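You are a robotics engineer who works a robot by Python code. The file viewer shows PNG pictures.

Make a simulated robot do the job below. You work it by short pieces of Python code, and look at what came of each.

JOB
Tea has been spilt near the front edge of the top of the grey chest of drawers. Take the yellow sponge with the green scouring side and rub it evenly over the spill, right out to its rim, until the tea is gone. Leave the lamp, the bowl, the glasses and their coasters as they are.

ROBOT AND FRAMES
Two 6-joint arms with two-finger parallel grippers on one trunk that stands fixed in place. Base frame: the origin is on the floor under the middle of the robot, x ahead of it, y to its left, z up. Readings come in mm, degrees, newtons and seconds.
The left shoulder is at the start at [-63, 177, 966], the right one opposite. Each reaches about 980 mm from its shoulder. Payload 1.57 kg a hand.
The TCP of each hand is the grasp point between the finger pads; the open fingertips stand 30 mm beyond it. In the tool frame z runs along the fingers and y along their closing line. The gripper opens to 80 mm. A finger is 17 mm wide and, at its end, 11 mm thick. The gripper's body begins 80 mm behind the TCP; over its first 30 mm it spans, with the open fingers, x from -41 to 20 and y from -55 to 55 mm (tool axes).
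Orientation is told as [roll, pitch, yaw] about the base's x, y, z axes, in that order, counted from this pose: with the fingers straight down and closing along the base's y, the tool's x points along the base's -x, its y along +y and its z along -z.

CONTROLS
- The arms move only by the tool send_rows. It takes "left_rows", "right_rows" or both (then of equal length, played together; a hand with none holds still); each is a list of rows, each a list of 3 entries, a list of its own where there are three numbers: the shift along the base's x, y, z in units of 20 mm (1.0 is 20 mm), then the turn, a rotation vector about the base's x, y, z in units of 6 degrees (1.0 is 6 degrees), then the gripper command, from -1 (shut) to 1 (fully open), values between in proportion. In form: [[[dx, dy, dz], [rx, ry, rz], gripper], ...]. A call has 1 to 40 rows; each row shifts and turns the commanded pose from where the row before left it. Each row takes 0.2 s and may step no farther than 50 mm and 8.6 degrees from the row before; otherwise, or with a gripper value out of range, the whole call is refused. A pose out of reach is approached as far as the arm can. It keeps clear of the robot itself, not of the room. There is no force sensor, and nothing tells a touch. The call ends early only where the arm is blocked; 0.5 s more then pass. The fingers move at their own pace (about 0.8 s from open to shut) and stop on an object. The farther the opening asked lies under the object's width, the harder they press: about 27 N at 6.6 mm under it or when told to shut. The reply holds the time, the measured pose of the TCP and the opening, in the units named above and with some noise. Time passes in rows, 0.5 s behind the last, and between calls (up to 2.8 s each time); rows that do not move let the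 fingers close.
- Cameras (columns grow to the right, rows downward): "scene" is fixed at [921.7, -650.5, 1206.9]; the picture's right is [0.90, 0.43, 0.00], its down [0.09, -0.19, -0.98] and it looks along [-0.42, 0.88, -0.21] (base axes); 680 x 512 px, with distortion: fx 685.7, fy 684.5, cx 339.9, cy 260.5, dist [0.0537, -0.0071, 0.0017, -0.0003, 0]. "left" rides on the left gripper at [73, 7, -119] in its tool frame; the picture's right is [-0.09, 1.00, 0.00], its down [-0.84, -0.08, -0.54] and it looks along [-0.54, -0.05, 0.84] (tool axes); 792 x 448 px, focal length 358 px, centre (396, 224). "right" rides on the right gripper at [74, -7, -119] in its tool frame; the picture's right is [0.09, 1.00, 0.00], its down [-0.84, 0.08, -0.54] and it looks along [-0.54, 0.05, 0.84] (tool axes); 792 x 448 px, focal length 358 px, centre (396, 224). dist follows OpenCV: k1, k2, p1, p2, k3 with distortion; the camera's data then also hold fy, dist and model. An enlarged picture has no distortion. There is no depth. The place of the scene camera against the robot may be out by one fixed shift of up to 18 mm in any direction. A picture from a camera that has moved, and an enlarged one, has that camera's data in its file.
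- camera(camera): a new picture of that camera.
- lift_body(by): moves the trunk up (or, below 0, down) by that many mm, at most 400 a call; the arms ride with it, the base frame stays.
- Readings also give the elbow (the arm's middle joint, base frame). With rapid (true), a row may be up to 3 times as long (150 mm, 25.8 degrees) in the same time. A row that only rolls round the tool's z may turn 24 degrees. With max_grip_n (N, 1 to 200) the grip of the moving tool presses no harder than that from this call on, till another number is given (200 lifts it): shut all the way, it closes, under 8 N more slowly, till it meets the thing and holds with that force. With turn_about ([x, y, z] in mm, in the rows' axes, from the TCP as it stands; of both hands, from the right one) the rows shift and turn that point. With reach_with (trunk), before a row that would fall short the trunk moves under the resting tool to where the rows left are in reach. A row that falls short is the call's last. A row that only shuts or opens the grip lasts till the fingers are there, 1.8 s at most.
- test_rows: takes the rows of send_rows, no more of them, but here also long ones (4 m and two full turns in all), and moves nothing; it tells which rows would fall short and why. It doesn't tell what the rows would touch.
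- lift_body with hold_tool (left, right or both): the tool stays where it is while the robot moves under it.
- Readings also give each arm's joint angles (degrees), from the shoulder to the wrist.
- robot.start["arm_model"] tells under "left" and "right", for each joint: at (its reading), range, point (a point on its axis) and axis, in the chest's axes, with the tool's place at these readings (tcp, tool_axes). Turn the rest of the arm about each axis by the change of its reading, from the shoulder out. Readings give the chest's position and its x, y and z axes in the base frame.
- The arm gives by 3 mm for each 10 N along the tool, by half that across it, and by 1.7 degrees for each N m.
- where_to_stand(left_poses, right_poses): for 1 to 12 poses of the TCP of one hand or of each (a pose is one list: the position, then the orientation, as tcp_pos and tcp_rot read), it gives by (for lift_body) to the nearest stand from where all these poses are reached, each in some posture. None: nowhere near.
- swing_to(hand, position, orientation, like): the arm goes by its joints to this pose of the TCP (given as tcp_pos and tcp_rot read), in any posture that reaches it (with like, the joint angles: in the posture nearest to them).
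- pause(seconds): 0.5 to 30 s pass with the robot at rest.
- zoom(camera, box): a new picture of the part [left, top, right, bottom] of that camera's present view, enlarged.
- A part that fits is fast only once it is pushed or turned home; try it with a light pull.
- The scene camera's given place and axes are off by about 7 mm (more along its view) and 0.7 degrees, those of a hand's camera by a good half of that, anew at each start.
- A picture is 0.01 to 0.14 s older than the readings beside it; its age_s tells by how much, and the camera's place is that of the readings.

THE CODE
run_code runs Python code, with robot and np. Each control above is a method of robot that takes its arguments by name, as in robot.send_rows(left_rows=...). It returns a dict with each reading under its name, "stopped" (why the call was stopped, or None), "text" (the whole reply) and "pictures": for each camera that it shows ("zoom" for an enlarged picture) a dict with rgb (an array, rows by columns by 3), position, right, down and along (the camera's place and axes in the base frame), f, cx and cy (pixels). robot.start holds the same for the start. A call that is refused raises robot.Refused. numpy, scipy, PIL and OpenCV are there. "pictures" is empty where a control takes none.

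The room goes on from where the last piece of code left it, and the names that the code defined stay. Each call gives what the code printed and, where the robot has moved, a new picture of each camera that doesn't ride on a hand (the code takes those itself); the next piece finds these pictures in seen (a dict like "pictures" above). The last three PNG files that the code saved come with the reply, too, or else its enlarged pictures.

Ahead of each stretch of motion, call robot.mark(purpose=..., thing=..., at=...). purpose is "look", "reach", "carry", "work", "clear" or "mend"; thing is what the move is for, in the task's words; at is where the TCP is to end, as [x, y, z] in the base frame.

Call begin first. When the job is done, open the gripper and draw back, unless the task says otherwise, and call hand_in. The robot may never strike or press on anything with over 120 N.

Request:
begin()

```text
The code runs in /workdir/runs/start0.
time: 0.0
left_tcp_pos: [320.3, 339.2, 1032.2]
left_tcp_rot: [-0.1, -0.1, 0.1]
left_gripper_width: 79.8
left_joint angles: [26.1, -7.9, 0.0, 89.3, 4.1, 81.7, -26.4]
left_elbow: [-49.3, 154.8, 1308.4]
right_tcp_pos: [410.9, 45.5, 1127.5]
right_tcp_rot: [0.0, 0.0, 0.0]
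right_gripper_width: 80.1
right_joint angles: [-28.6, 11.5, 0.0, 68.5, -4.4, 81.9, 28.9]
right_elbow: [49.6, -146.3, 1287.7]
trunk travel left (down, up): [-250.0, 78.0]
chest position: [-92.6, 0.2, 969.4]
chest axes: [[0.9871, 0.0, -0.1601], [0.0, 1.0, 0.0], [0.1601, 0.0, 0.9871]]
at 0 s; pictures: scene
```

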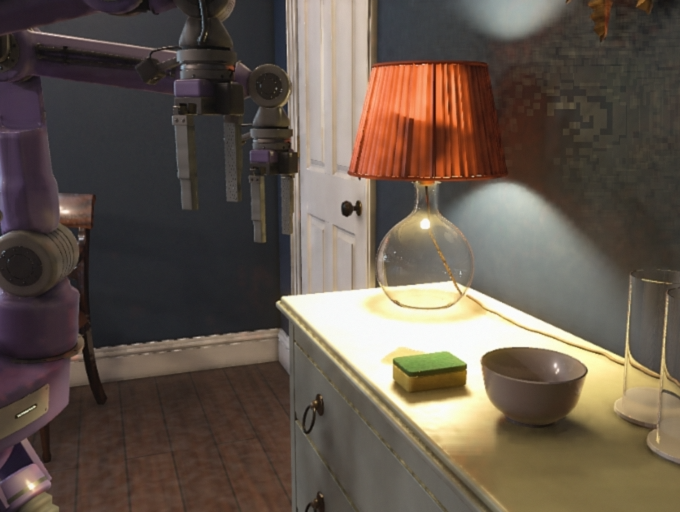

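```python
import numpy as np, cv2
from PIL import Image
def save(p,name):
    Image.fromarray(np.asarray(p['rgb']).astype(np.uint8)).save(name)
print(robot.start.keys())
print(robot.start['arm_model'])
z=robot.zoom(camera='scene',box=[340,310,500,430])
Z0=z['pictures']['zoom']; print({k:v for k,v in Z0.items() if k!='rgb'}, Z0['rgb'].shape)
save(Z0,'z0.png')
L0=robot.camera(camera='left')['pictures']['left']; save(L0,'l0.png')
R0=robot.camera(camera='right')['pictures']['right']; save(R0,'r0.png')
for p in (L0,R0): print({k:v for k,v in p.items() if k!='rgb'})
S0=robot.start['pictures']['scene']; print({k:v for k,v in S0.items() if k!='rgb'})
```

```text
dict_keys(['stopped', 'text', 'time', 'left_tcp_pos', 'left_tcp_rot', 'left_gripper_width', 'left_joint angles', 'left_elbow', 'right_tcp_pos', 'right_tcp_rot', 'right_gripper_width', 'right_joint angles', 'right_elbow', 'trunk travel left (down, up)', 'chest position', 'chest axes', 'pictures', 'arm_model'])
{'left': {'at': [26.08, -7.89, 0.0, 89.32, 4.08, 81.74, -26.37], 'range': [[-129.0, 129.0], [-52.0, 84.0], [0.0, 0.0], [28.0, 167.0], [-164.0, 164.0], [-115.0, 115.0], [-172.0, 172.0]], 'point': [[30.0, 176.6, -161.9], [30.0, 176.6, 0.0], [17.3, 170.3, 102.0], [-12.3, 155.8, 340.0], [272.2, 295.1, 343.7], [362.0, 339.1, 343.7], [372.4, 339.1, 279.6]], 'axis': [[0.0, 0.0, 1.0], [0.0, 0.0, 0.0], [0.0, 0.0, 0.0], [0.0, 0.0, 0.0], [-0.8982, -0.4396, 0.0], [-0.4385, 0.8959, -0.0711], [-0.16, 0.0, 0.9871]], 'slides': [False, False, False, False, False, False, False], 'tcp': [397.2, 339.1, 126.6], 'tool_axes': [[-0.9871, -0.0001, -0.16], [-0.0001, 1.0, 0.0], [0.16, 0.0, -0.9871]]}, 'right': {'at': [-28.62, 11.54, 0.0, 68.53, -4.44, 81.92, 28.94], 'range': [[-129.0, 129.0], [-52.0, 84.0], [0.0, 0.0], [28.0, 167.0], [-164.0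, 164.0], [-115.0, 115.0], [-172.0, 172.0]], 'point': [[30.0, -176.6, -161.9], [30.0, -176.6, 0.0], [48.1, -166.7, 100.9], [90.3, -143.7, 336.3], [349.1, -2.5, 452.2], [436.9, 45.4, 452.2], [447.3, 45.4, 388.0]], 'axis': [[0.0, 0.0, -1.0], [0.0, 0.0, 0.0], [0.0, 0.0, 0.0], [0.0, 0.0, 0.0], [0.8778, 0.479, 0.0], [-0.4775, 0.8752, -0.0774], [0.1601, 0.0001, -0.9871]], 'slides': [False, False, False, False, False, False, False], 'tcp': [472.1, 45.5, 235.0], 'tool_axes': [[-0.9871, 0.0001, -0.1601], [0.0001, 1.0, 0.0001], [0.1601, 0.0001, -0.9871]]}}
{'position': array([ 921.7, -650.5, 1206.9]), 'right': array([0.9012, 0.4333, 0.    ]), 'down': array([ 0.093 , -0.1934, -0.9767]), 'along': array([-0.4232,  0.8802, -0.2146]), 'f': 2922.5, 'cx': -0.4, 'cy': -209.0, 'age_s': 0.063} (513, 680, 3)
{'position': array([ 245.3,  345.2, 1151.3]), 'right': array([ 0.0908,  0.9959, -0.001 ]), 'down': array([ 0.8367, -0.0758,  0.5423]), 'along': array([ 0.54  , -0.0502, -0.8402]), 'f': 357.5, 'cx': 396.0, 'cy': 224.0, 'age_s': 0.022}
{'position': array([ 336. ,   38.4, 1245.6]), 'right': array([-9.240e-02,  9.958e-01,  4.000e-04]), 'down': array([0.8367, 0.0774, 0.5423]), 'along': array([ 0.5399,  0.0504, -0.8402]), 'f': 357.5, 'cx': 396.0, 'cy': 224.0, 'age_s': 0.017}
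{'position': array([ 921.7, -650.5, 1206.9]), 'right': array([0.9012, 0.4333, 0.    ]), 'down': array([ 0.093 , -0.1934, -0.9767]), 'along': array([-0.4232,  0.8802, -0.2146]), 'f': 685.7, 'cx': 339.9, 'cy': 260.5, 'fy': 684.5, 'dist': array([ 0.0537, -0.0071,  0.0017, -0.0003,  0.    ]), 'model': 'radial', 'age_s': 0.063}
at 0 s; pictures: z0.png, l0.png, r0.png
```

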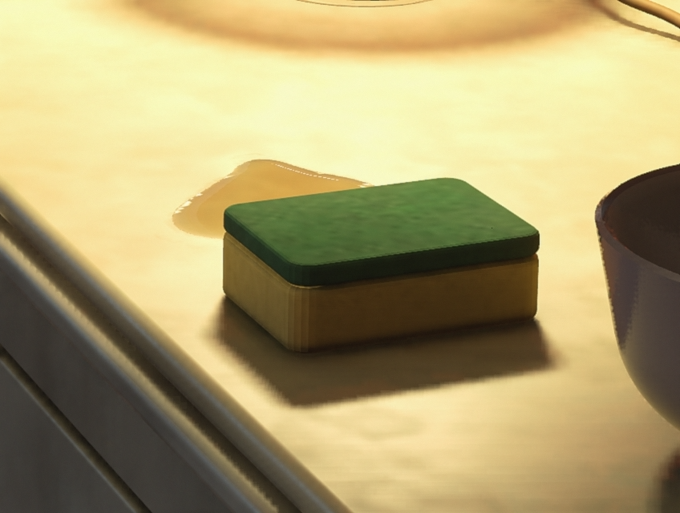

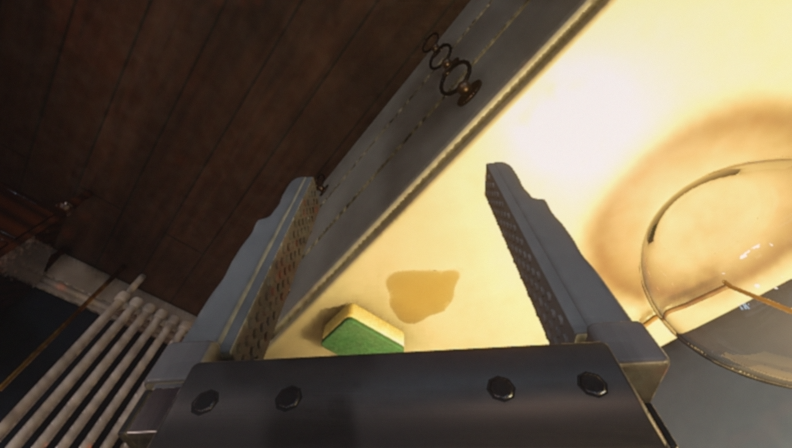

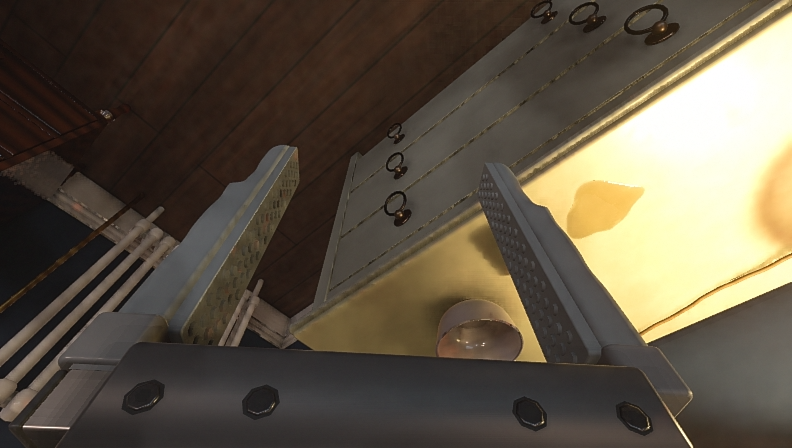

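```python
ZL=robot.zoom(camera='left',box=[300,245,490,365])['pictures']['zoom']; save(ZL,'zl.png')
ZR=robot.zoom(camera='right',box=[460,160,670,290])['pictures']['zoom']; save(ZR,'zr.png')
for p in (ZL,ZR): print({k:v for k,v in p.items() if k!='rgb'},p['rgb'].shape)
ZS=robot.zoom(camera='scene',box=[370,325,485,411])['pictures']['zoom']; save(ZS,'zs.png')
print({k:v for k,v in ZS.items() if k!='rgb'},ZS['rgb'].shape)
```

```text
{'position': array([ 245.3,  345.2, 1151.3]), 'right': array([ 0.0908,  0.9959, -0.001 ]), 'down': array([ 0.8367, -0.0758,  0.5423]), 'along': array([ 0.54  , -0.0502, -0.8402]), 'f': 1334.8, 'cx': 399.7, 'cy': -78.4, 'age_s': 0.022} (448, 792, 3)
{'position': array([ 336. ,   38.4, 1245.6]), 'right': array([-9.240e-02,  9.958e-01,  4.000e-04]), 'down': array([0.8367, 0.0774, 0.5423]), 'along': array([ 0.5399,  0.0504, -0.8402]), 'f': 1232.1, 'cx': -186.4, 'cy': 220.6, 'age_s': 0.017} (448, 792, 3)
{'position': array([ 921.7, -650.5, 1206.9]), 'right': array([0.9012, 0.4333, 0.    ]), 'down': array([ 0.093 , -0.1934, -0.9767]), 'along': array([-0.4232,  0.8802, -0.2146]), 'f': 4065.5, 'cx': -178.0, 'cy': -379.5, 'age_s': 0.063} (513, 680, 3)
at 0 s; pictures: zl.png, zr.png, zs.png
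```

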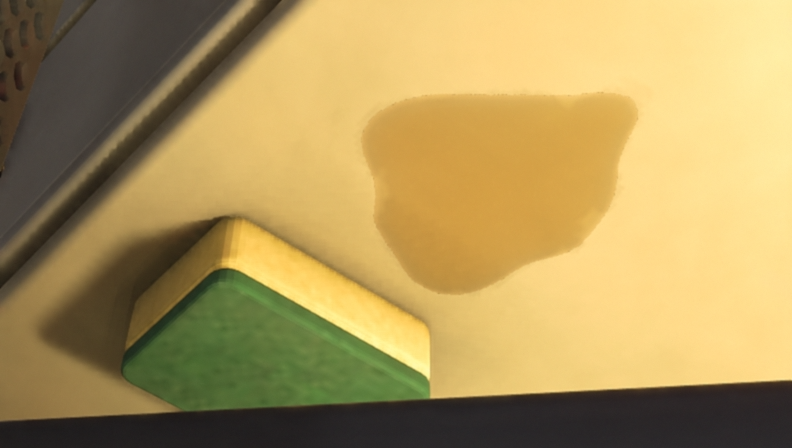

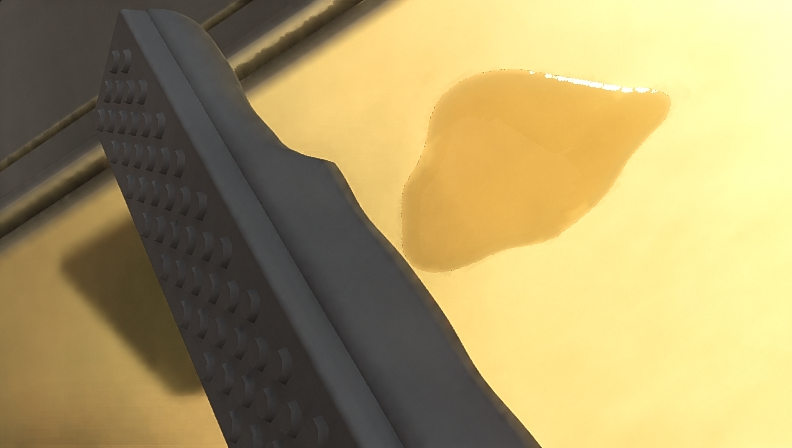

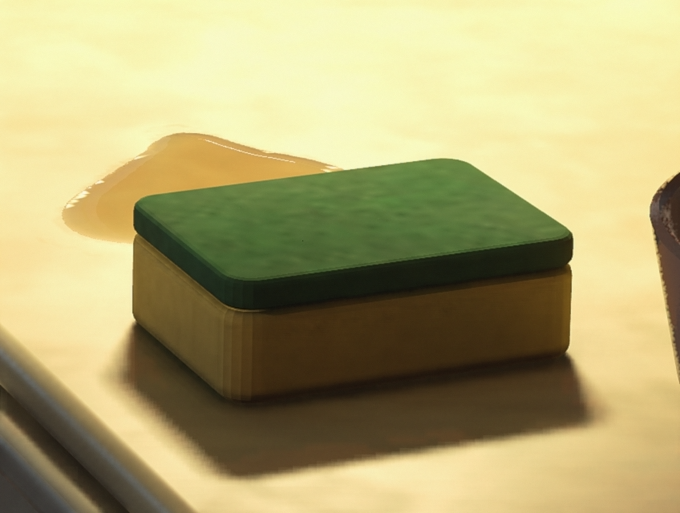

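```python
def ray(p,u,v):
    if 'dist' in p:
        K=np.array([[p['f'],0,p['cx']],[0,p['fy'],p['cy']],[0,0,1]])
        x,y=cv2.undistortPoints(np.array([[[u,v]]],float),K,np.array(p['dist'],float))[0,0]
    else:
        x=(u-p['cx'])/p['f']; y=(v-p['cy'])/p['f']
    d=np.array(p['along'])+x*np.array(p['right'])+y*np.array(p['down'])
    return np.array(p['position'],float), d/np.linalg.norm(d)
def tri(obs):
    A=np.zeros((3,3));b=np.zeros(3);rs=[]
    for p,u,v in obs:
        o,d=ray(p,u,v);M=np.eye(3)-np.outer(d,d);A+=M;b+=M@o;rs.append((o,M))
    X=np.linalg.solve(A,b)
    return X.round(1),[round(float(np.linalg.norm(M@(X-o))),1) for o,M in rs]
def onz(p,u,v,z):
    o,d=ray(p,u,v);return o+d*(z-o[2])/d[2]
def proj(p,X):
    v=np.array(X,float)-np.array(p['position'])
    w=v@np.array(p['along'])
    return np.stack([p['cx']+p['f']*(v@np.array(p['right']))/w,p['cy']+p['f']*(v@np.array(p['down']))/w],-1)
print('tip',tri([(ZL,634,101),(ZR,668,98)]), tri([(ZL,634,101),(ZR,668,98),(ZS,183,133)]))
print('far',tri([(ZL,452,293),(ZR,428,270)]))
print('sponge near-left top',tri([(ZL,226,268),(ZS,137,203)]))
print('sponge near-left bot',tri([(ZL,232,217),(ZS,134,320)]))
print('sponge near-right top',tri([(ZL,122,368),(ZS,235,281)]))
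print('sponge far-left top',tri([(ZL,430,380),(ZS,455,159)]))
for z in (820,830,840,850,860):
    print(z,[onz(p,u,v,z).round(0) for p,u,v in [(ZL,634,101),(ZR,668,98),(ZS,183,133)]])
```

```text
tip (array([527.4, 391.9, 820.4]), [5.0, 5.0]) (array([532.6, 395.2, 813.1]), [5.5, 6.1, 1.8])
far (array([614.7, 328.3, 819. ]), [3.6, 3.6])
sponge near-left top (array([573.2, 257.4, 843.6]), [0.0, 0.0])
sponge near-left bot (array([576. , 254.7, 815. ]), [2.2, 2.2])
sponge near-right top (array([615.7, 214. , 846. ]), [0.6, 0.6])
sponge far-left top (array([636.2, 320.3, 844. ]), [0.8, 0.8])
820 [array([534., 395., 820.]), array([523., 388., 820.]), array([542., 374., 820.])]
830 [array([525., 393., 830.]), array([519., 379., 830.]), array([552., 348., 830.])]
840 [array([516., 392., 840.]), array([514., 371., 840.]), array([562., 321., 840.])]
850 [array([508., 390., 850.]), array([510., 363., 850.]), array([571., 295., 850.])]
860 [array([499., 389., 860.]), array([505., 355., 860.]), array([581., 268., 860.])]
at 0 s; pictures: none, as the robot has not moved
```

```python
zt=815
print('sponge top corners (scene)')
C=[onz(ZS,u,v,845) for u,v in [(124,198),(234,285),(584,235),(455,156)]]
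for c in C: print(c.round(1))
for i in range(4):
    d=C[(i+1)%4]-C[i]; print(np.linalg.norm(d).round(1),np.degrees(np.arctan2(d[1],d[0])).round(1))
print('centre',np.mean(C,0))
print('left cam', [onz(ZL,u,v,845).round(1) for u,v in [(224,262),(116,372),(433,378)]])
def outline(p,seedbox=None):
    pass
spL=[(634,101),(600,93),(560,96),(480,94),(410,97),(378,112),(363,140),(372,180),(376,220),(400,262),(425,286),(455,293),(490,285),(530,263),(578,247),(610,208),(618,165),(632,130)]
spR=[(668,98),(640,89),(570,78),(510,70),(470,77),(440,100),(428,135),(412,175),(402,205),(405,250),(428,270),(460,268),(500,251),(555,238),(595,205),(630,158),(660,125)]
SL=np.array([onz(ZL,u,v,zt) for u,v in spL]); SR=np.array([onz(ZR,u,v,zt) for u,v in spR])
print(SL.round(0)[:,:2].tolist()); print(SR.round(0)[:,:2].tolist())
print('edge scene',[onz(S0,u,v,zt).round(0) for u,v in [(281,298),(380,388),(505,510),(465,283)]])
print('edge left',[onz(L0,u,v,zt).round(0) for u,v in [(610,2),(450,165),(280,335)]])
print('edge right',[onz(R0,u,v,zt).round(0) for u,v in [(790,12),(530,180),(300,332)]])
print('bowl base',onz(S0,535,415,zt), 'lamp base',onz(S0,425,298,zt), 'glass',onz(S0,650,410,zt))
print('bowl rim',tri([(S0,535,364),(R0,480,341)]))
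print('lamp bulb',tri([(S0,425,222),(L0,727,286)]))
import matplotlib
```

```text
sponge top corners (scene)
[570.3 255.9 845. ]
[615.5 212.6 845. ]
[681.7 280.8 845. ]
[636.4 321.8 845. ]
62.5 -43.8
95.1 45.9
61.1 137.9
93.3 -135.0
centre [625.96581364 267.76539851 845.        ]
left cam [array([568.9, 257.6, 845. ]), array([619.7, 211.2, 845. ]), array([632.8, 321.2, 845. ])]
[[538.0, 395.0], [534.0, 384.0], [534.0, 371.0], [531.0, 345.0], [530.0, 322.0], [535.0, 311.0], [547.0, 305.0], [566.0, 306.0], [585.0, 306.0], [606.0, 312.0], [619.0, 320.0], [624.0, 331.0], [621.0, 344.0], [611.0, 358.0], [604.0, 376.0], [586.0, 387.0], [566.0, 390.0], [551.0, 395.0]]
[[525.0, 392.0], [522.0, 379.0], [520.0, 350.0], [519.0, 325.0], [523.0, 311.0], [534.0, 303.0], [550.0, 304.0], [568.0, 304.0], [583.0, 305.0], [604.0, 314.0], [614.0, 328.0], [611.0, 341.0], [601.0, 355.0], [593.0, 375.0], [575.0, 385.0], [553.0, 389.0], [537.0, 394.0]]
edge scene [array([197., 567., 815.]), array([572., 210., 815.]), array([801., -18., 815.]), array([515., 864., 815.])]
edge left [array([267., 515., 815.]), array([396., 386., 815.]), array([631., 146., 815.])]
edge right [array([314., 447., 815.]), array([527., 235., 815.]), array([856., -85., 815.])]
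bowl base [787.96735446 217.32693303 815.        ] lamp base [473.69960565 699.61845831 815.        ] glass [920.88141751 301.74341703 815.        ]
bowl rim (array([781.3, 213.6, 880.6]), [6.3, 6.3])
lamp bulb (array([482.3, 602. , 965.1]), [34.2, 34.2])
Traceback (most recent call last):
  File "code4", line 22, in <module>
    import matplotlib
ModuleNotFoundError: No module named 'matplotlib'
at 0 s; pictures: none, as the robot has not moved
```

```python
from scipy.spatial.transform import Rotation as Rot
from scipy.optimize import least_squares
# lamp ball from silhouettes
sil=[(L0,643,262),(L0,665,205),(L0,715,172),(L0,775,160),(L0,655,310),(L0,700,355),(L0,770,383),(S0,377,265),(S0,474,265),(S0,392,230),(S0,459,230)]
def res(q):
    r=[]
    for p,u,v in sil:
        o,d=ray(p,u,v);w=q[:3]-o;r.append(np.linalg.norm(w-d*(w@d))-q[3])
    return r
s=least_squares(res,[474,690,900,100]);print('lamp ball',s.x.round(0),np.round(s.fun,0))
def ab(X): X=np.array(X); return np.stack([(X[...,0]-X[...,1])/2**.5,(X[...,0]+X[...,1])/2**.5],-1)
def xy(a,b): return np.array([(a+b)/2**.5,(b-a)/2**.5])
print('spill ab',ab(SL).min(0),ab(SL).max(0),ab(SR).min(0),ab(SR).max(0))
cmd=dict(p=np.array([320.3,339.2,1032.2]),yaw=0.0)
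def mkrows(P,Y,G,start=None):
    st=start or cmd
    p=st['p'].copy();y=st['yaw'];rows=[]
    for q,w,g in zip(P,Y,G):
        q=np.array(q,float)
        rows.append([((q-p)/20).tolist(),[0.0,0.0,float((w-y)/6)],float(g)]);p=q;y=w
    return rows
pts=[[620,262,930],[626,268,852],[*xy(95,620),852],[*xy(95,670),852],[*xy(215,670),852]]
print(robot.test_rows(left_rows=mkrows(pts,[46]*5,[1]*5))['text'])
print(robot.where_to_stand(left_poses=[[*p,0,0,46] for p in pts])['text'])
```

```text
lamp ball [485. 663. 901.  97.] [-3. -0.  1.  0. -0.  2.  2.  2.  1. -2. -2.]
spill ab [101.0023134  598.56165136] [211.81746061 693.06590165] [ 94.39507768 590.07379447] [205.01930292 684.28069765]
every row is in reach
by: 0.0
at 0 s; pictures: scene
```

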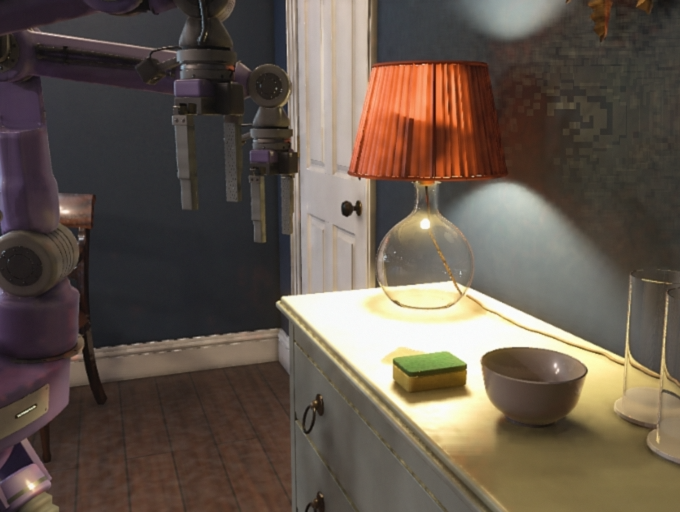

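```python
def ease(n):
    t=np.arange(1,n+1)/n; return t*t*(3-2*t)
def play(P,Y,G,**kw):
    rows=mkrows(P,Y,G)
    r=robot.send_rows(left_rows=rows,**kw)
    cmd['p']=np.array(P[-1],float);cmd['yaw']=float(Y[-1])
    print('stopped',r['stopped'],'t',r['time'],r['left_tcp_pos'],r['left_tcp_rot'],r['left_gripper_width'],'cmd',cmd['p'].round(1),cmd['yaw'],'chest',r['chest position'])
    return r
robot.mark(purpose='reach',thing='yellow sponge with the green scouring side',at=[626,268,853])
p0=cmd['p'].copy();p2=np.array([625,267,915.]);p1=np.array([590,275,1000.])
s=ease(13)[:,None]
P=(1-s)**2*p0+2*s*(1-s)*p1+s**2*p2
print(np.linalg.norm(np.diff(np.vstack([p0,P]),axis=0),axis=1).round(0))
r=play(P,46*ease(13),[1]*13)
print(r['text'])
L1=robot.camera(camera='left')['pictures']['left']; save(L1,'l1.png')
print({k:v for k,v in L1.items() if k!='rgb'})
```

```text
[ 9. 25. 37. 43. 45. 43. 39. 32. 26. 20. 14.  9.  3.]
stopped None t 3.1 [624.6, 266.4, 915.2] [0.0, 0.2, 46.3] 79.8 cmd [625. 267. 915.] 46.0 chest [-92.6, 0.2, 969.4]
time: 3.1
left_tcp_pos: [624.6, 266.4, 915.2]
left_tcp_rot: [0.0, 0.2, 46.3]
left_gripper_width: 79.8
left_joint angles: [7.9, 45.2, 0.0, 83.7, 1.4, 81.1, 38.1]
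left_elbow: [215.2, 211.2, 1165.5]
right_tcp_pos: [410.9, 45.4, 1127.5]
right_tcp_rot: [0.0, 0.0, 0.0]
right_gripper_width: 80.1
right_joint angles: [-28.6, 11.5, 0.0, 68.5, -4.4, 81.9, 28.9]
right_elbow: [49.6, -146.3, 1287.7]
left joints allow a turn about the tool's z of: [210.0, -130.0]
trunk travel left (down, up): [-250.0, 78.0]
chest position: [-92.6, 0.2, 969.4]
chest axes: [[0.9871, 0.0, -0.16], [0.0, 1.0, 0.0], [0.16, 0.0, 0.9871]]
{'position': array([ 567.7,  217.8, 1033.4]), 'right': array([-6.557e-01,  7.549e-01,  1.000e-04]), 'down': array([0.6359, 0.5523, 0.5391]), 'along': array([ 0.407 ,  0.3536, -0.8422]), 'f': 357.5, 'cx': 396.0, 'cy': 224.0, 'age_s': 0.013}
at 3 s; pictures: scene, l1.png
```

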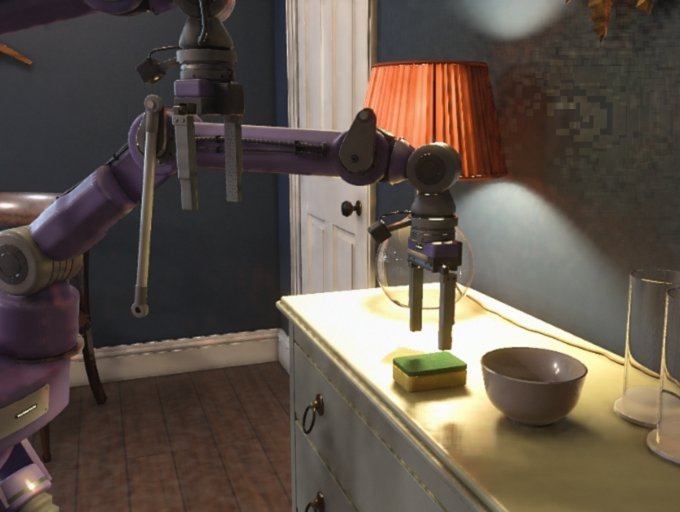

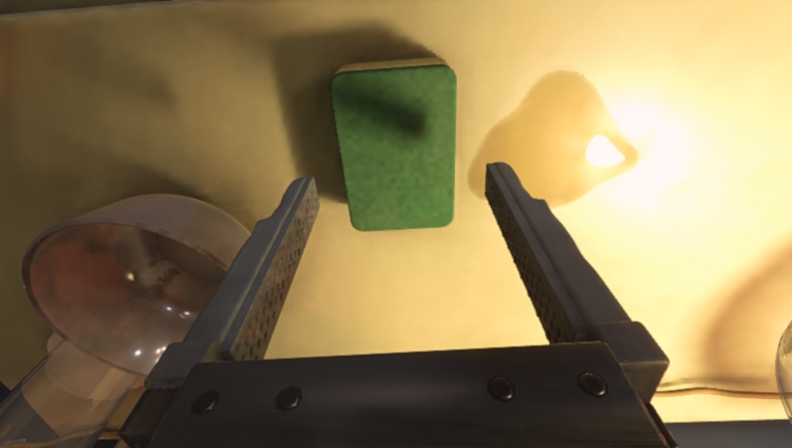

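```python
ZL1=robot.zoom(camera='left',box=[310,45,660,243])['pictures']['zoom']; save(ZL1,'zl1.png')
ZS1=robot.zoom(camera='scene',box=[350,290,510,410])['pictures']['zoom']; save(ZS1,'zs1.png')
for p in (ZL1,ZS1): print({k:v for k,v in p.items() if k!='rgb'},p['rgb'].shape)
```

```text
{'position': array([ 567.7,  217.8, 1033.4]), 'right': array([-6.557e-01,  7.549e-01,  1.000e-04]), 'down': array([0.6359, 0.5523, 0.5391]), 'along': array([ 0.407 ,  0.3536, -0.8422]), 'f': 809.0, 'cx': 194.6, 'cy': 405.0, 'age_s': 0.013} (448, 792, 3)
{'position': array([ 921.7, -650.5, 1206.9]), 'right': array([0.9012, 0.4333, 0.    ]), 'down': array([ 0.093 , -0.1934, -0.9767]), 'along': array([-0.4232,  0.8802, -0.2146]), 'f': 2924.0, 'cx': -43.0, 'cy': -124.3, 'age_s': 0.087} (513, 680, 3)
at 3 s; pictures: zl1.png, zs1.png
```

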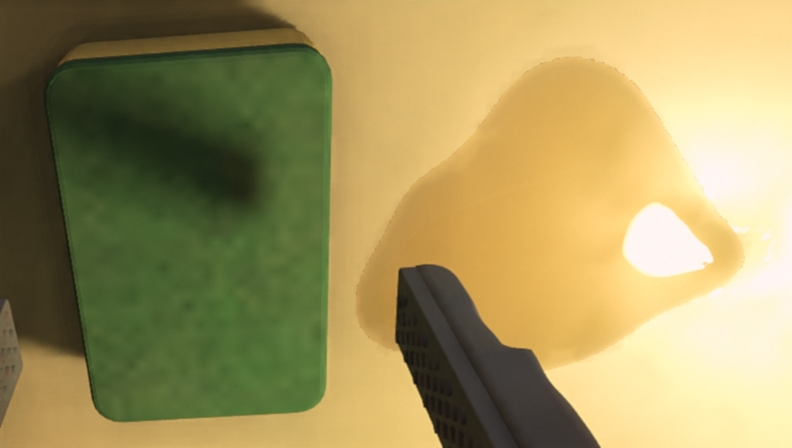

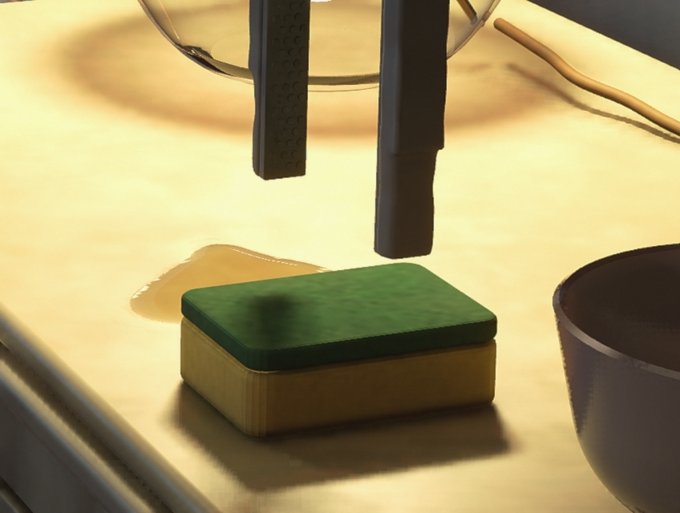

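```python
tcp=np.array(r['left_tcp_pos']); yw=np.radians(46.3)
ey=np.array([-np.sin(yw),np.cos(yw),0]); ex=np.array([np.cos(yw),np.sin(yw),0])
for sg in (1,-1):
    for e in (-8.5,8.5):
        for t in (40,51):
            X=tcp+sg*t*ey+e*ex+[0,0,-30]
            print(sg,e,t,proj(ZS1,X).round(0),proj(L1,X).round(0),proj(ZL1,X).round(0))
print('tri corner A',tri([(ZL1,332,47),(ZL,224,264)]),tri([(ZL1,332,47),(ZS,124,198)]))
print('tri corner B',tri([(ZL1,44,66),(ZL,116,372)]),tri([(ZL1,44,66),(ZS,234,285)]))
print('tri corner C',tri([(ZL1,96,423),(ZS,584,235)]))
print('tri corner D',tri([(ZL1,325,410),(ZL,433,378)]),tri([(ZL1,325,410),(ZS,455,156)]))
print('spill tip',tri([(ZL1,743,255),(ZL,634,101)]),tri([(ZL1,743,255),(ZR,668,98)]))
for z in (840,845,850):
    C=np.array([onz(ZL1,u,v,z) for u,v in [(332,47),(44,66),(96,423),(325,410)]])
    print(z,C.mean(0).round(1),[(np.linalg.norm(C[(i+1)%4]-C[i]).round(1),np.degrees(np.arctan2(*(C[(i+1)%4]-C[i])[[1,0]])).round(1)) for i in range(4)])
sp1=[(743,255),(735,228),(700,185),(670,135),(640,90),(610,65),(575,57),(540,65),(505,95),(470,140),(420,178),(390,220),(365,265),(357,300),(365,330),(392,348),(555,367),(600,350),(650,320),(700,298),(735,280)]
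S1=np.array([onz(ZL1,u,v,815) for u,v in sp1]); print(ab(S1).round(0).tolist()); print(ab(S1).min(0),ab(S1).max(0))
print('edge',ab(np.array([onz(L1,u,v,815) for u,v in [(0,13),(100,8),(240,1)]])))
print('bowl',ab(np.array([onz(L1,u,v,882) for u,v in [(225,275),(100,222),(24,270)]])))
```

```text
1 -8.5 40 [261. 163.] [483. 163.] [390. 267.]
1 -8.5 51 [247. 154.] [508. 161.] [447. 262.]
1 8.5 40 [304. 158.] [481. 197.] [387. 343.]
1 8.5 51 [289. 149.] [505. 195.] [441. 339.]
-1 -8.5 40 [369. 234.] [305. 178.] [-11. 301.]
-1 -8.5 51 [385. 245.] [282. 180.] [-64. 306.]
-1 8.5 40 [415. 228.] [313. 210.] [  8. 374.]
-1 8.5 51 [431. 238.] [291. 212.] [-43. 378.]
tri corner A (array([569.8, 258.3, 845.5]), [0.8, 0.8]) (array([569.7, 259.2, 843.8]), [0.6, 0.6])
tri corner B (array([612.3, 214.3, 851.2]), [0.4, 0.4]) (array([614.5, 214.6, 844. ]), [0.2, 0.2])
tri corner C (array([681.6, 280.1, 845.1]), [0.3, 0.3])
tri corner D (array([634.4, 322.7, 845.8]), [2.2, 2.2]) (array([635.9, 325.3, 844.1]), [0.7, 0.7])
spill tip (array([533. , 393.3, 819.1]), [1.7, 1.7]) (array([530.1, 401.8, 804.4]), [1.1, 1.1])
840 [627.  271.1 840. ] [(np.float64(64.2), np.float64(-45.5)), (np.float64(96.4), np.float64(44.1)), (np.float64(65.7), np.float64(134.9)), (np.float64(96.0), np.float64(-135.0))]
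845 [625.5 269.8 845. ] [(np.float64(62.6), np.float64(-45.5)), (np.float64(93.9), np.float64(44.1)), (np.float64(64.0), np.float64(134.9)), (np.float64(93.5), np.float64(-135.0))]
850 [623.9 268.4 850. ] [(np.float64(60.9), np.float64(-45.5)), (np.float64(91.4), np.float64(44.1)), (np.float64(62.3), np.float64(134.9)), (np.float64(91.0), np.float64(-135.0))]
[[97.0, 655.0], [101.0, 647.0], [115.0, 633.0], [126.0, 619.0], [136.0, 607.0], [145.0, 601.0], [155.0, 598.0], [163.0, 599.0], [171.0, 606.0], [179.0, 617.0], [191.0, 626.0], [198.0, 637.0], [205.0, 651.0], [207.0, 661.0], [204.0, 672.0], [195.0, 678.0], [144.0, 689.0], [132.0, 684.0], [119.0, 674.0], [106.0, 668.0], [97.0, 663.0]]
[ 96.88258171 598.01098128] [206.67890194 688.76915218]
edge [[455.88723233 548.7027477 ]
 [402.221881   550.2176324 ]
 [328.23971954 552.30602726]]
bowl [[350.93442735 678.89832629]
 [402.03818791 640.51722465]
 [459.60273229 667.6582545 ]]
at 3 s; pictures: none, as the robot has not moved
```

```python
robot.mark(purpose='reach',thing='yellow sponge with the green scouring side',at=[627.3,268,858])
p0=cmd['p'].copy();pg=np.array([627.3,268,858.])
s=ease(6)
P=np.array([[*(p0[:2]+(pg[:2]-p0[:2])*min(1,2*k)),p0[2]+(pg[2]-p0[2])*k] for k in s]+[pg])
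Y=[46+(45.2-46)*min(1,2*k) for k in s]+[45.2]
r=play(P,Y,[1]*6+[-1])
L2=robot.camera(camera='left')['pictures']['left']; save(L2,'l2.png')
ZS2=robot.zoom(camera='scene',box=[370,325,485,411])['pictures']['zoom']; save(ZS2,'zs2.png')
```

```text
stopped None t 6.8 [626.5, 267.8, 858.3] [-0.1, 0.1, 45.3] 20.9 cmd [627.3 268.  858. ] 45.2 chest [-92.7, 0.1, 969.4]
at 7 s; pictures: scene, l2.png, zs2.png
```

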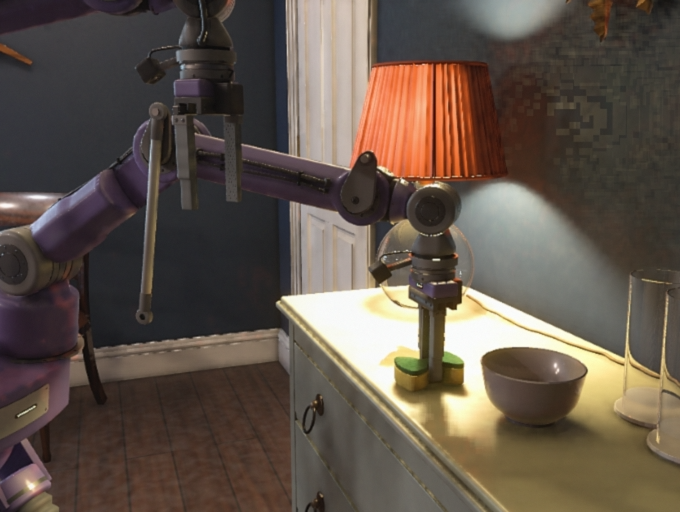

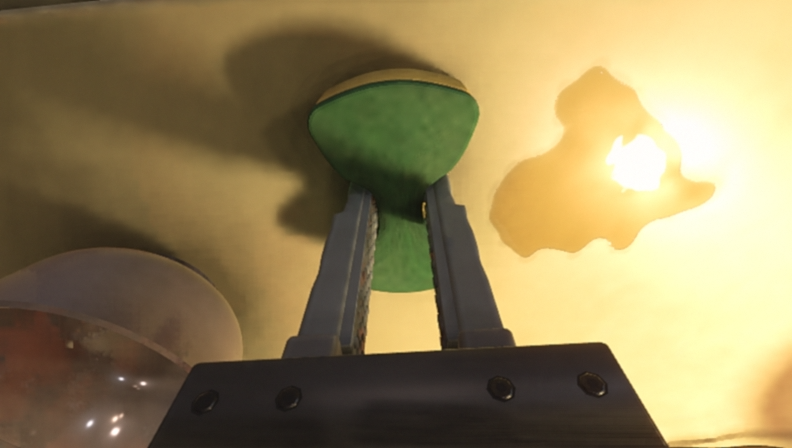

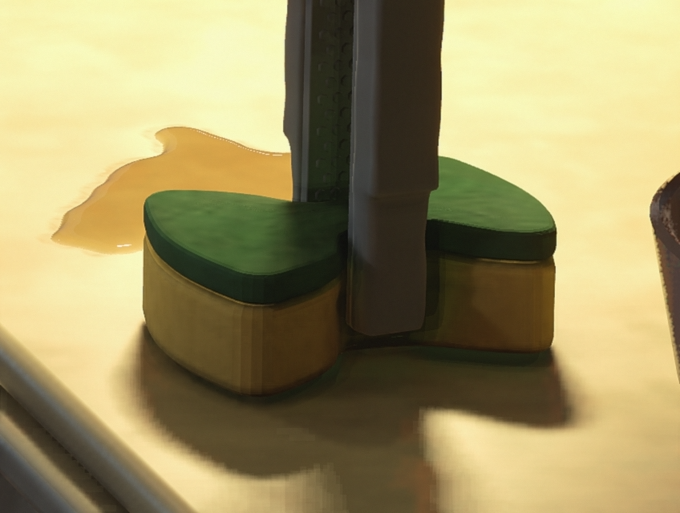

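```python
def topview(p,z=819,a0=40,a1=340,b0=530,b1=760,sc=3):
    # picture: columns = a decreasing (left = robot's right), rows = b increasing, like the hand camera
    A,B=np.meshgrid(a1-np.arange((a1-a0)*sc)/sc,b0+np.arange((b1-b0)*sc)/sc)
    X=np.stack([(A+B)/2**.5,(B-A)/2**.5,np.full_like(A,z)],-1)
    uv=proj(p,X).astype(np.float32)
    im=cv2.remap(np.asarray(p['rgb']).astype(np.uint8),uv[...,0],uv[...,1],cv2.INTER_CUBIC)
    for a in range(a0+(-a0)%20,a1,20):
        c=(a1-a)*sc; cv2.line(im,(c,0),(c,8),(0,0,255),1); cv2.putText(im,str(a),(c-12,20),0,0.4,(0,0,255),1)
        for b in range(b0+(-b0)%20,b1,20): cv2.circle(im,(c,(b-b0)*sc),1,(0,0,255),-1)
    for b in range(b0+(-b0)%20,b1,20):
        c=(b-b0)*sc; cv2.putText(im,str(b),(2,c+4),0,0.4,(0,0,255),1)
    return im
ZL2=robot.zoom(camera='left',box=[290,40,730,289])['pictures']['zoom']; save(ZL2,'zl2.png')
Image.fromarray(topview(ZL2)).save('tv2.png')
Image.fromarray(topview(ZL1)).save('tv1.png')
print(ab(cmd['p']))
```

```text
[254.06346648 633.0727012 ]
at 7 s; pictures: zl2.png, tv2.png, tv1.png
```

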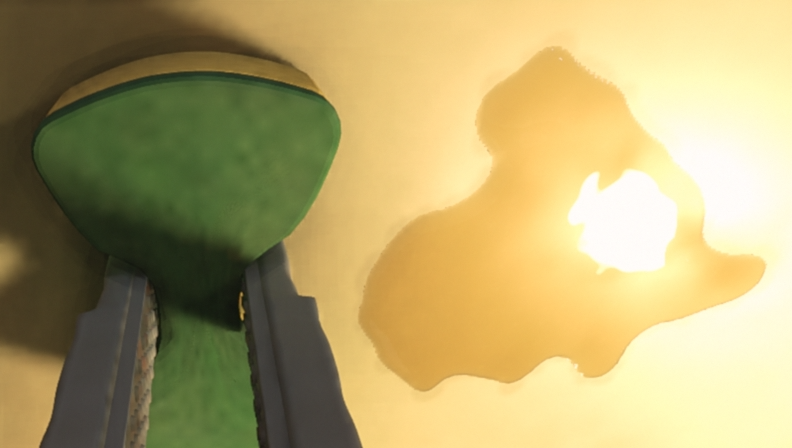

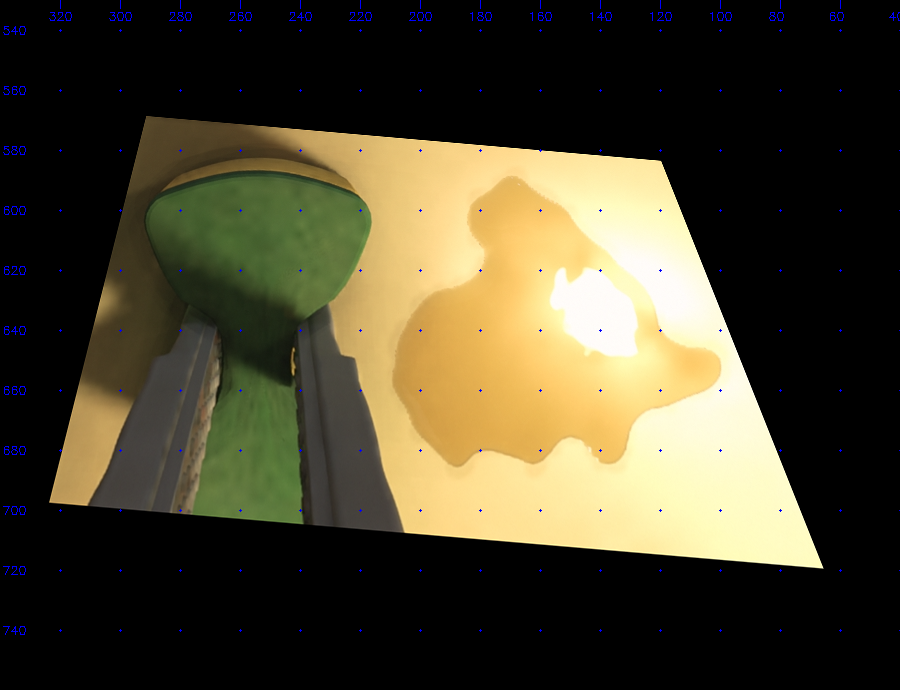

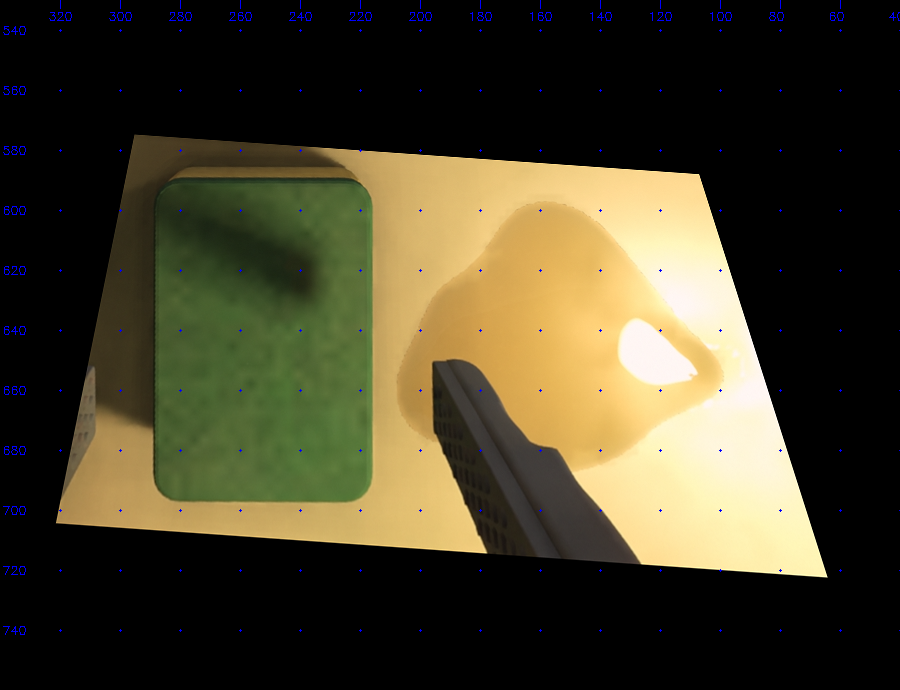

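```python
from scipy.interpolate import CubicSpline
G=0.02
def path_ab(way,step):
    # way: list of (a,b,z); smooth, evenly spaced points, with soft start and end
    W=np.array(way,float);d=np.r_[0,np.cumsum(np.linalg.norm(np.diff(W,axis=0),axis=1))]
    from scipy.interpolate import PchipInterpolator
    f=PchipInterpolator(d,W);t=np.linspace(0,d[-1],2000);Q=f(t)
    L=np.r_[0,np.cumsum(np.linalg.norm(np.diff(Q,axis=0),axis=1))]
    n=int(np.ceil(L[-1]/step))+1
    w=np.ones(n);w[0]=w[-1]=0.5
    sv=np.cumsum(w)/w.sum()*L[-1]
    Q=np.stack([np.interp(sv,L,Q[:,i]) for i in range(3)],1)
    return np.array([[*xy(a,b),z] for a,b,z in Q])
P=path_ab([(254.1,633.1,858),(238,629,855.5),(215,624,855),(150,622,855),(88,622,855)],10)
robot.mark(purpose='work',thing='rub the sponge over the spilt tea',at=P[-1].round(0).tolist())
r=play(P,[45.2]*len(P),[G]*len(P))
L3=robot.camera(camera='left')['pictures']['left']; save(L3,'l3.png')
Image.fromarray(topview(L3,a0=0,a1=300)).save('tv3.png')
ZS3=robot.zoom(camera='scene',box=[330,305,490,425])['pictures']['zoom']; save(ZS3,'zs3.png')
```

```text
stopped None t 10.8 [500.6, 376.4, 855.4] [-0.4, 0.0, 45.3] 42.8 cmd [502.  377.6 855. ] 45.2 chest [-92.6, -0.3, 969.4]
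at 12 s; pictures: scene, l3.png, tv3.png, zs3.png
```

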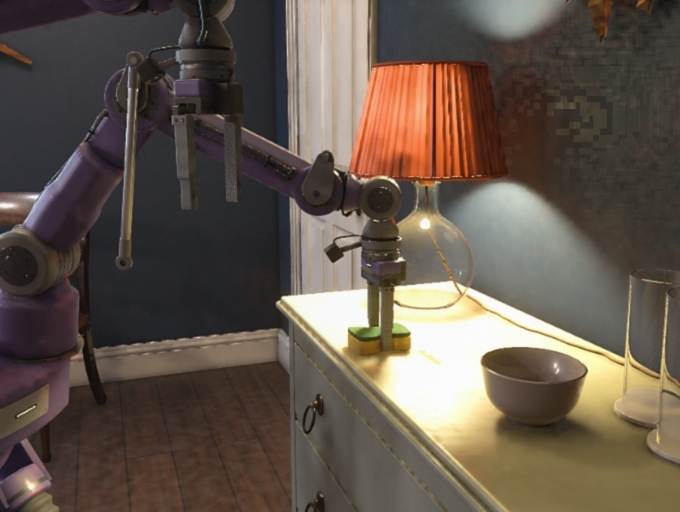

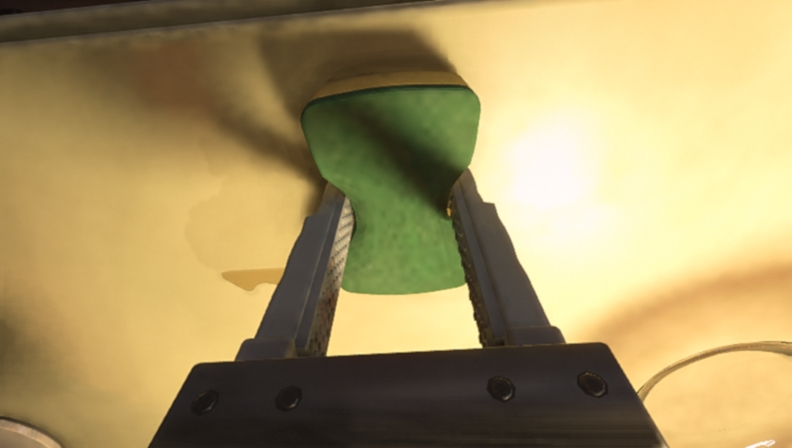

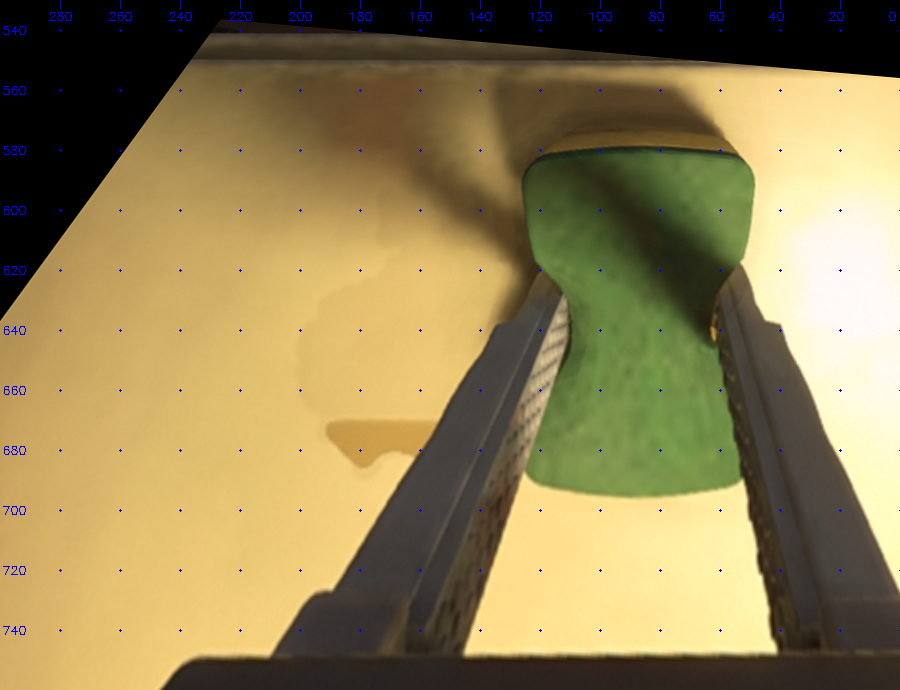

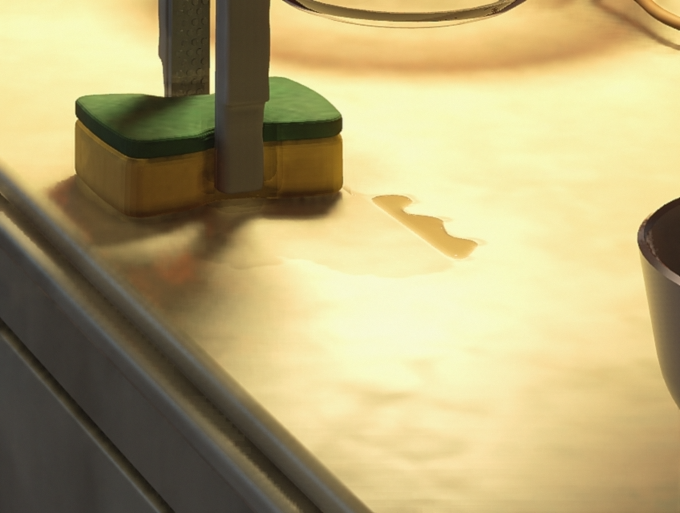

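```python
P=path_ab([(88,622,855),(78,634,855),(80,649,855),(96,656,855),(160,656,855),(222,656,855),(238,648,855),(242,636,855)],10)
robot.mark(purpose='work',thing='rub the sponge over the spilt tea',at=P[-1].round(0).tolist())
r=play(P,[45.2]*len(P),[G]*len(P))
L4=robot.camera(camera='left')['pictures']['left']; save(L4,'l4.png')
ZL4=robot.zoom(camera='left',box=[440,40,792,300])['pictures']['zoom']; save(ZL4,'zl4.png')
ZS4=robot.zoom(camera='scene',box=[330,305,490,425])['pictures']['zoom']; save(ZS4,'zs4.png')
```

```text
stopped None t 16.8 [620.8, 278.2, 856.3] [0.0, -0.2, 45.3] 42.7 cmd [620.8 278.6 855. ] 45.2 chest [-92.7, 0.2, 969.4]
at 17 s; pictures: scene, l4.png, zl4.png, zs4.png
```

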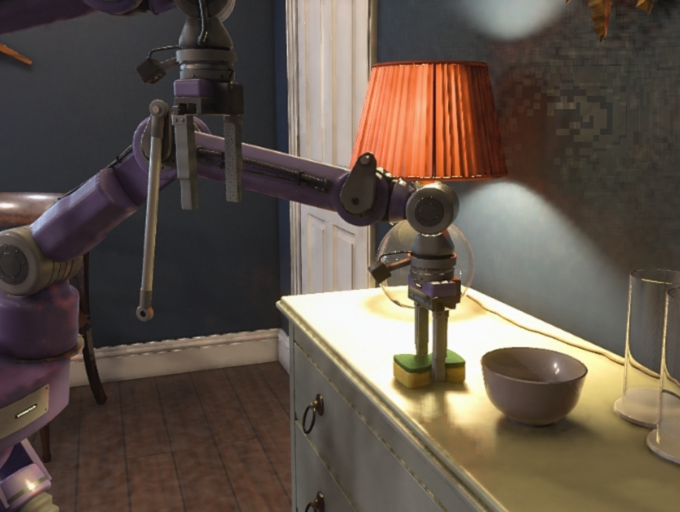

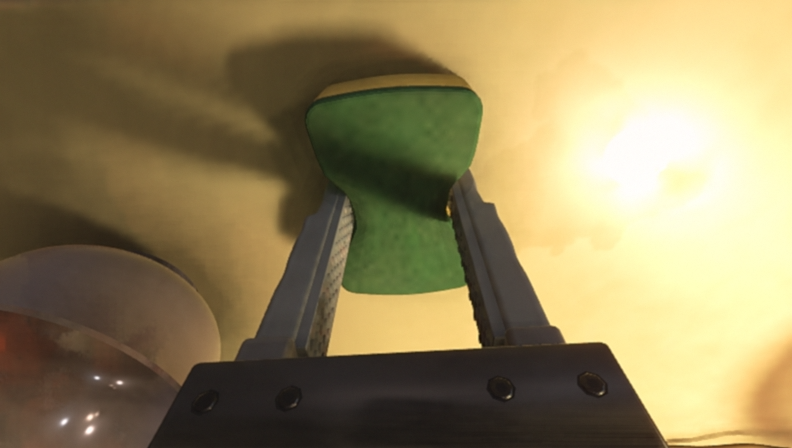

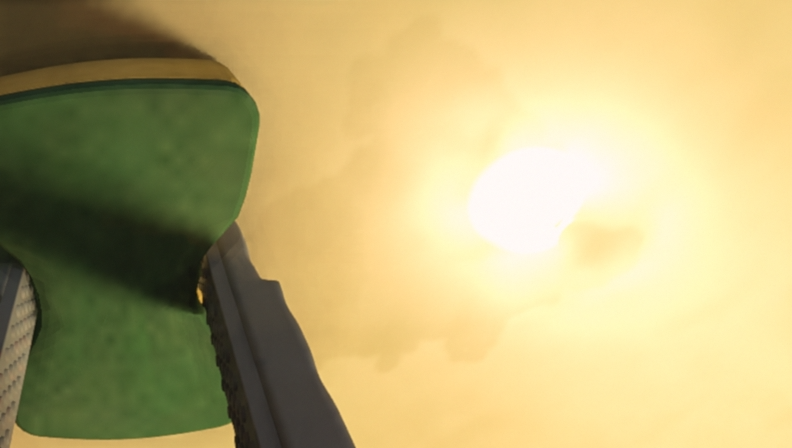

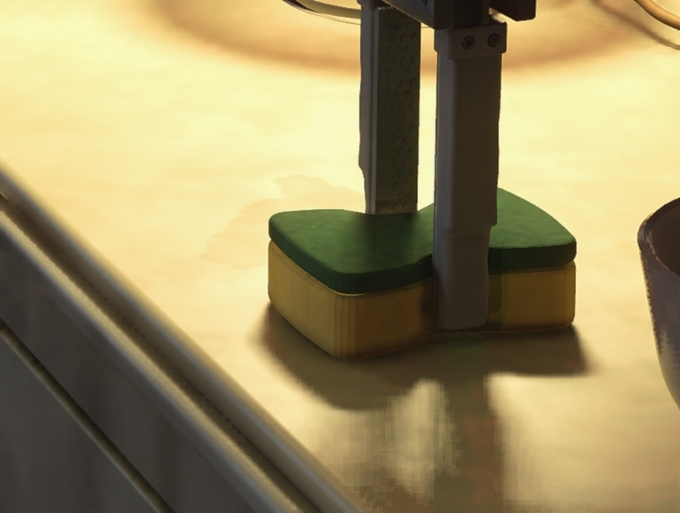

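```python
def enh(p,gain=10,s2=25):
    im=np.asarray(p['rgb']).astype(np.float32)
    b=np.log(im[...,2]+5)-0.5*np.log(im[...,0]+5)
    d=cv2.GaussianBlur(b,(0,0),2)-cv2.GaussianBlur(b,(0,0),s2)
    return np.clip(128+d*255*gain,0,255).astype(np.uint8)
zw=854
loop=[(242,636,855),(237,625,zw),(220,620,zw),(160,620,zw),(96,620,zw),(81,626,zw),(76,638,zw),(81,650,zw),(96,656,zw),(160,656,zw),(222,656,zw),(238,648,zw),(242,636,zw)]
P=path_ab(loop,12); print(len(P))
robot.mark(purpose='work',thing='rub the sponge over the spilt tea',at=P[-1].round(0).tolist())
r=play(P,[45.2]*len(P),[G]*len(P))
ZL5=robot.zoom(camera='left',box=[440,40,792,300])['pictures']['zoom']; save(ZL5,'zl5.png')
ZS5=robot.zoom(camera='scene',box=[330,305,490,425])['pictures']['zoom']; save(ZS5,'zs5.png')
Image.fromarray(np.vstack([enh(ZL4),enh(ZL5)])).save('e45.png')
```

```text
32
stopped None t 23.5 [619.1, 279.9, 854.7] [0.1, -0.3, 45.3] 42.7 cmd [620.8 278.6 854. ] 45.2 chest [-92.8, 0.2, 969.4]
at 24 s; pictures: scene, zl5.png, zs5.png, e45.png
```

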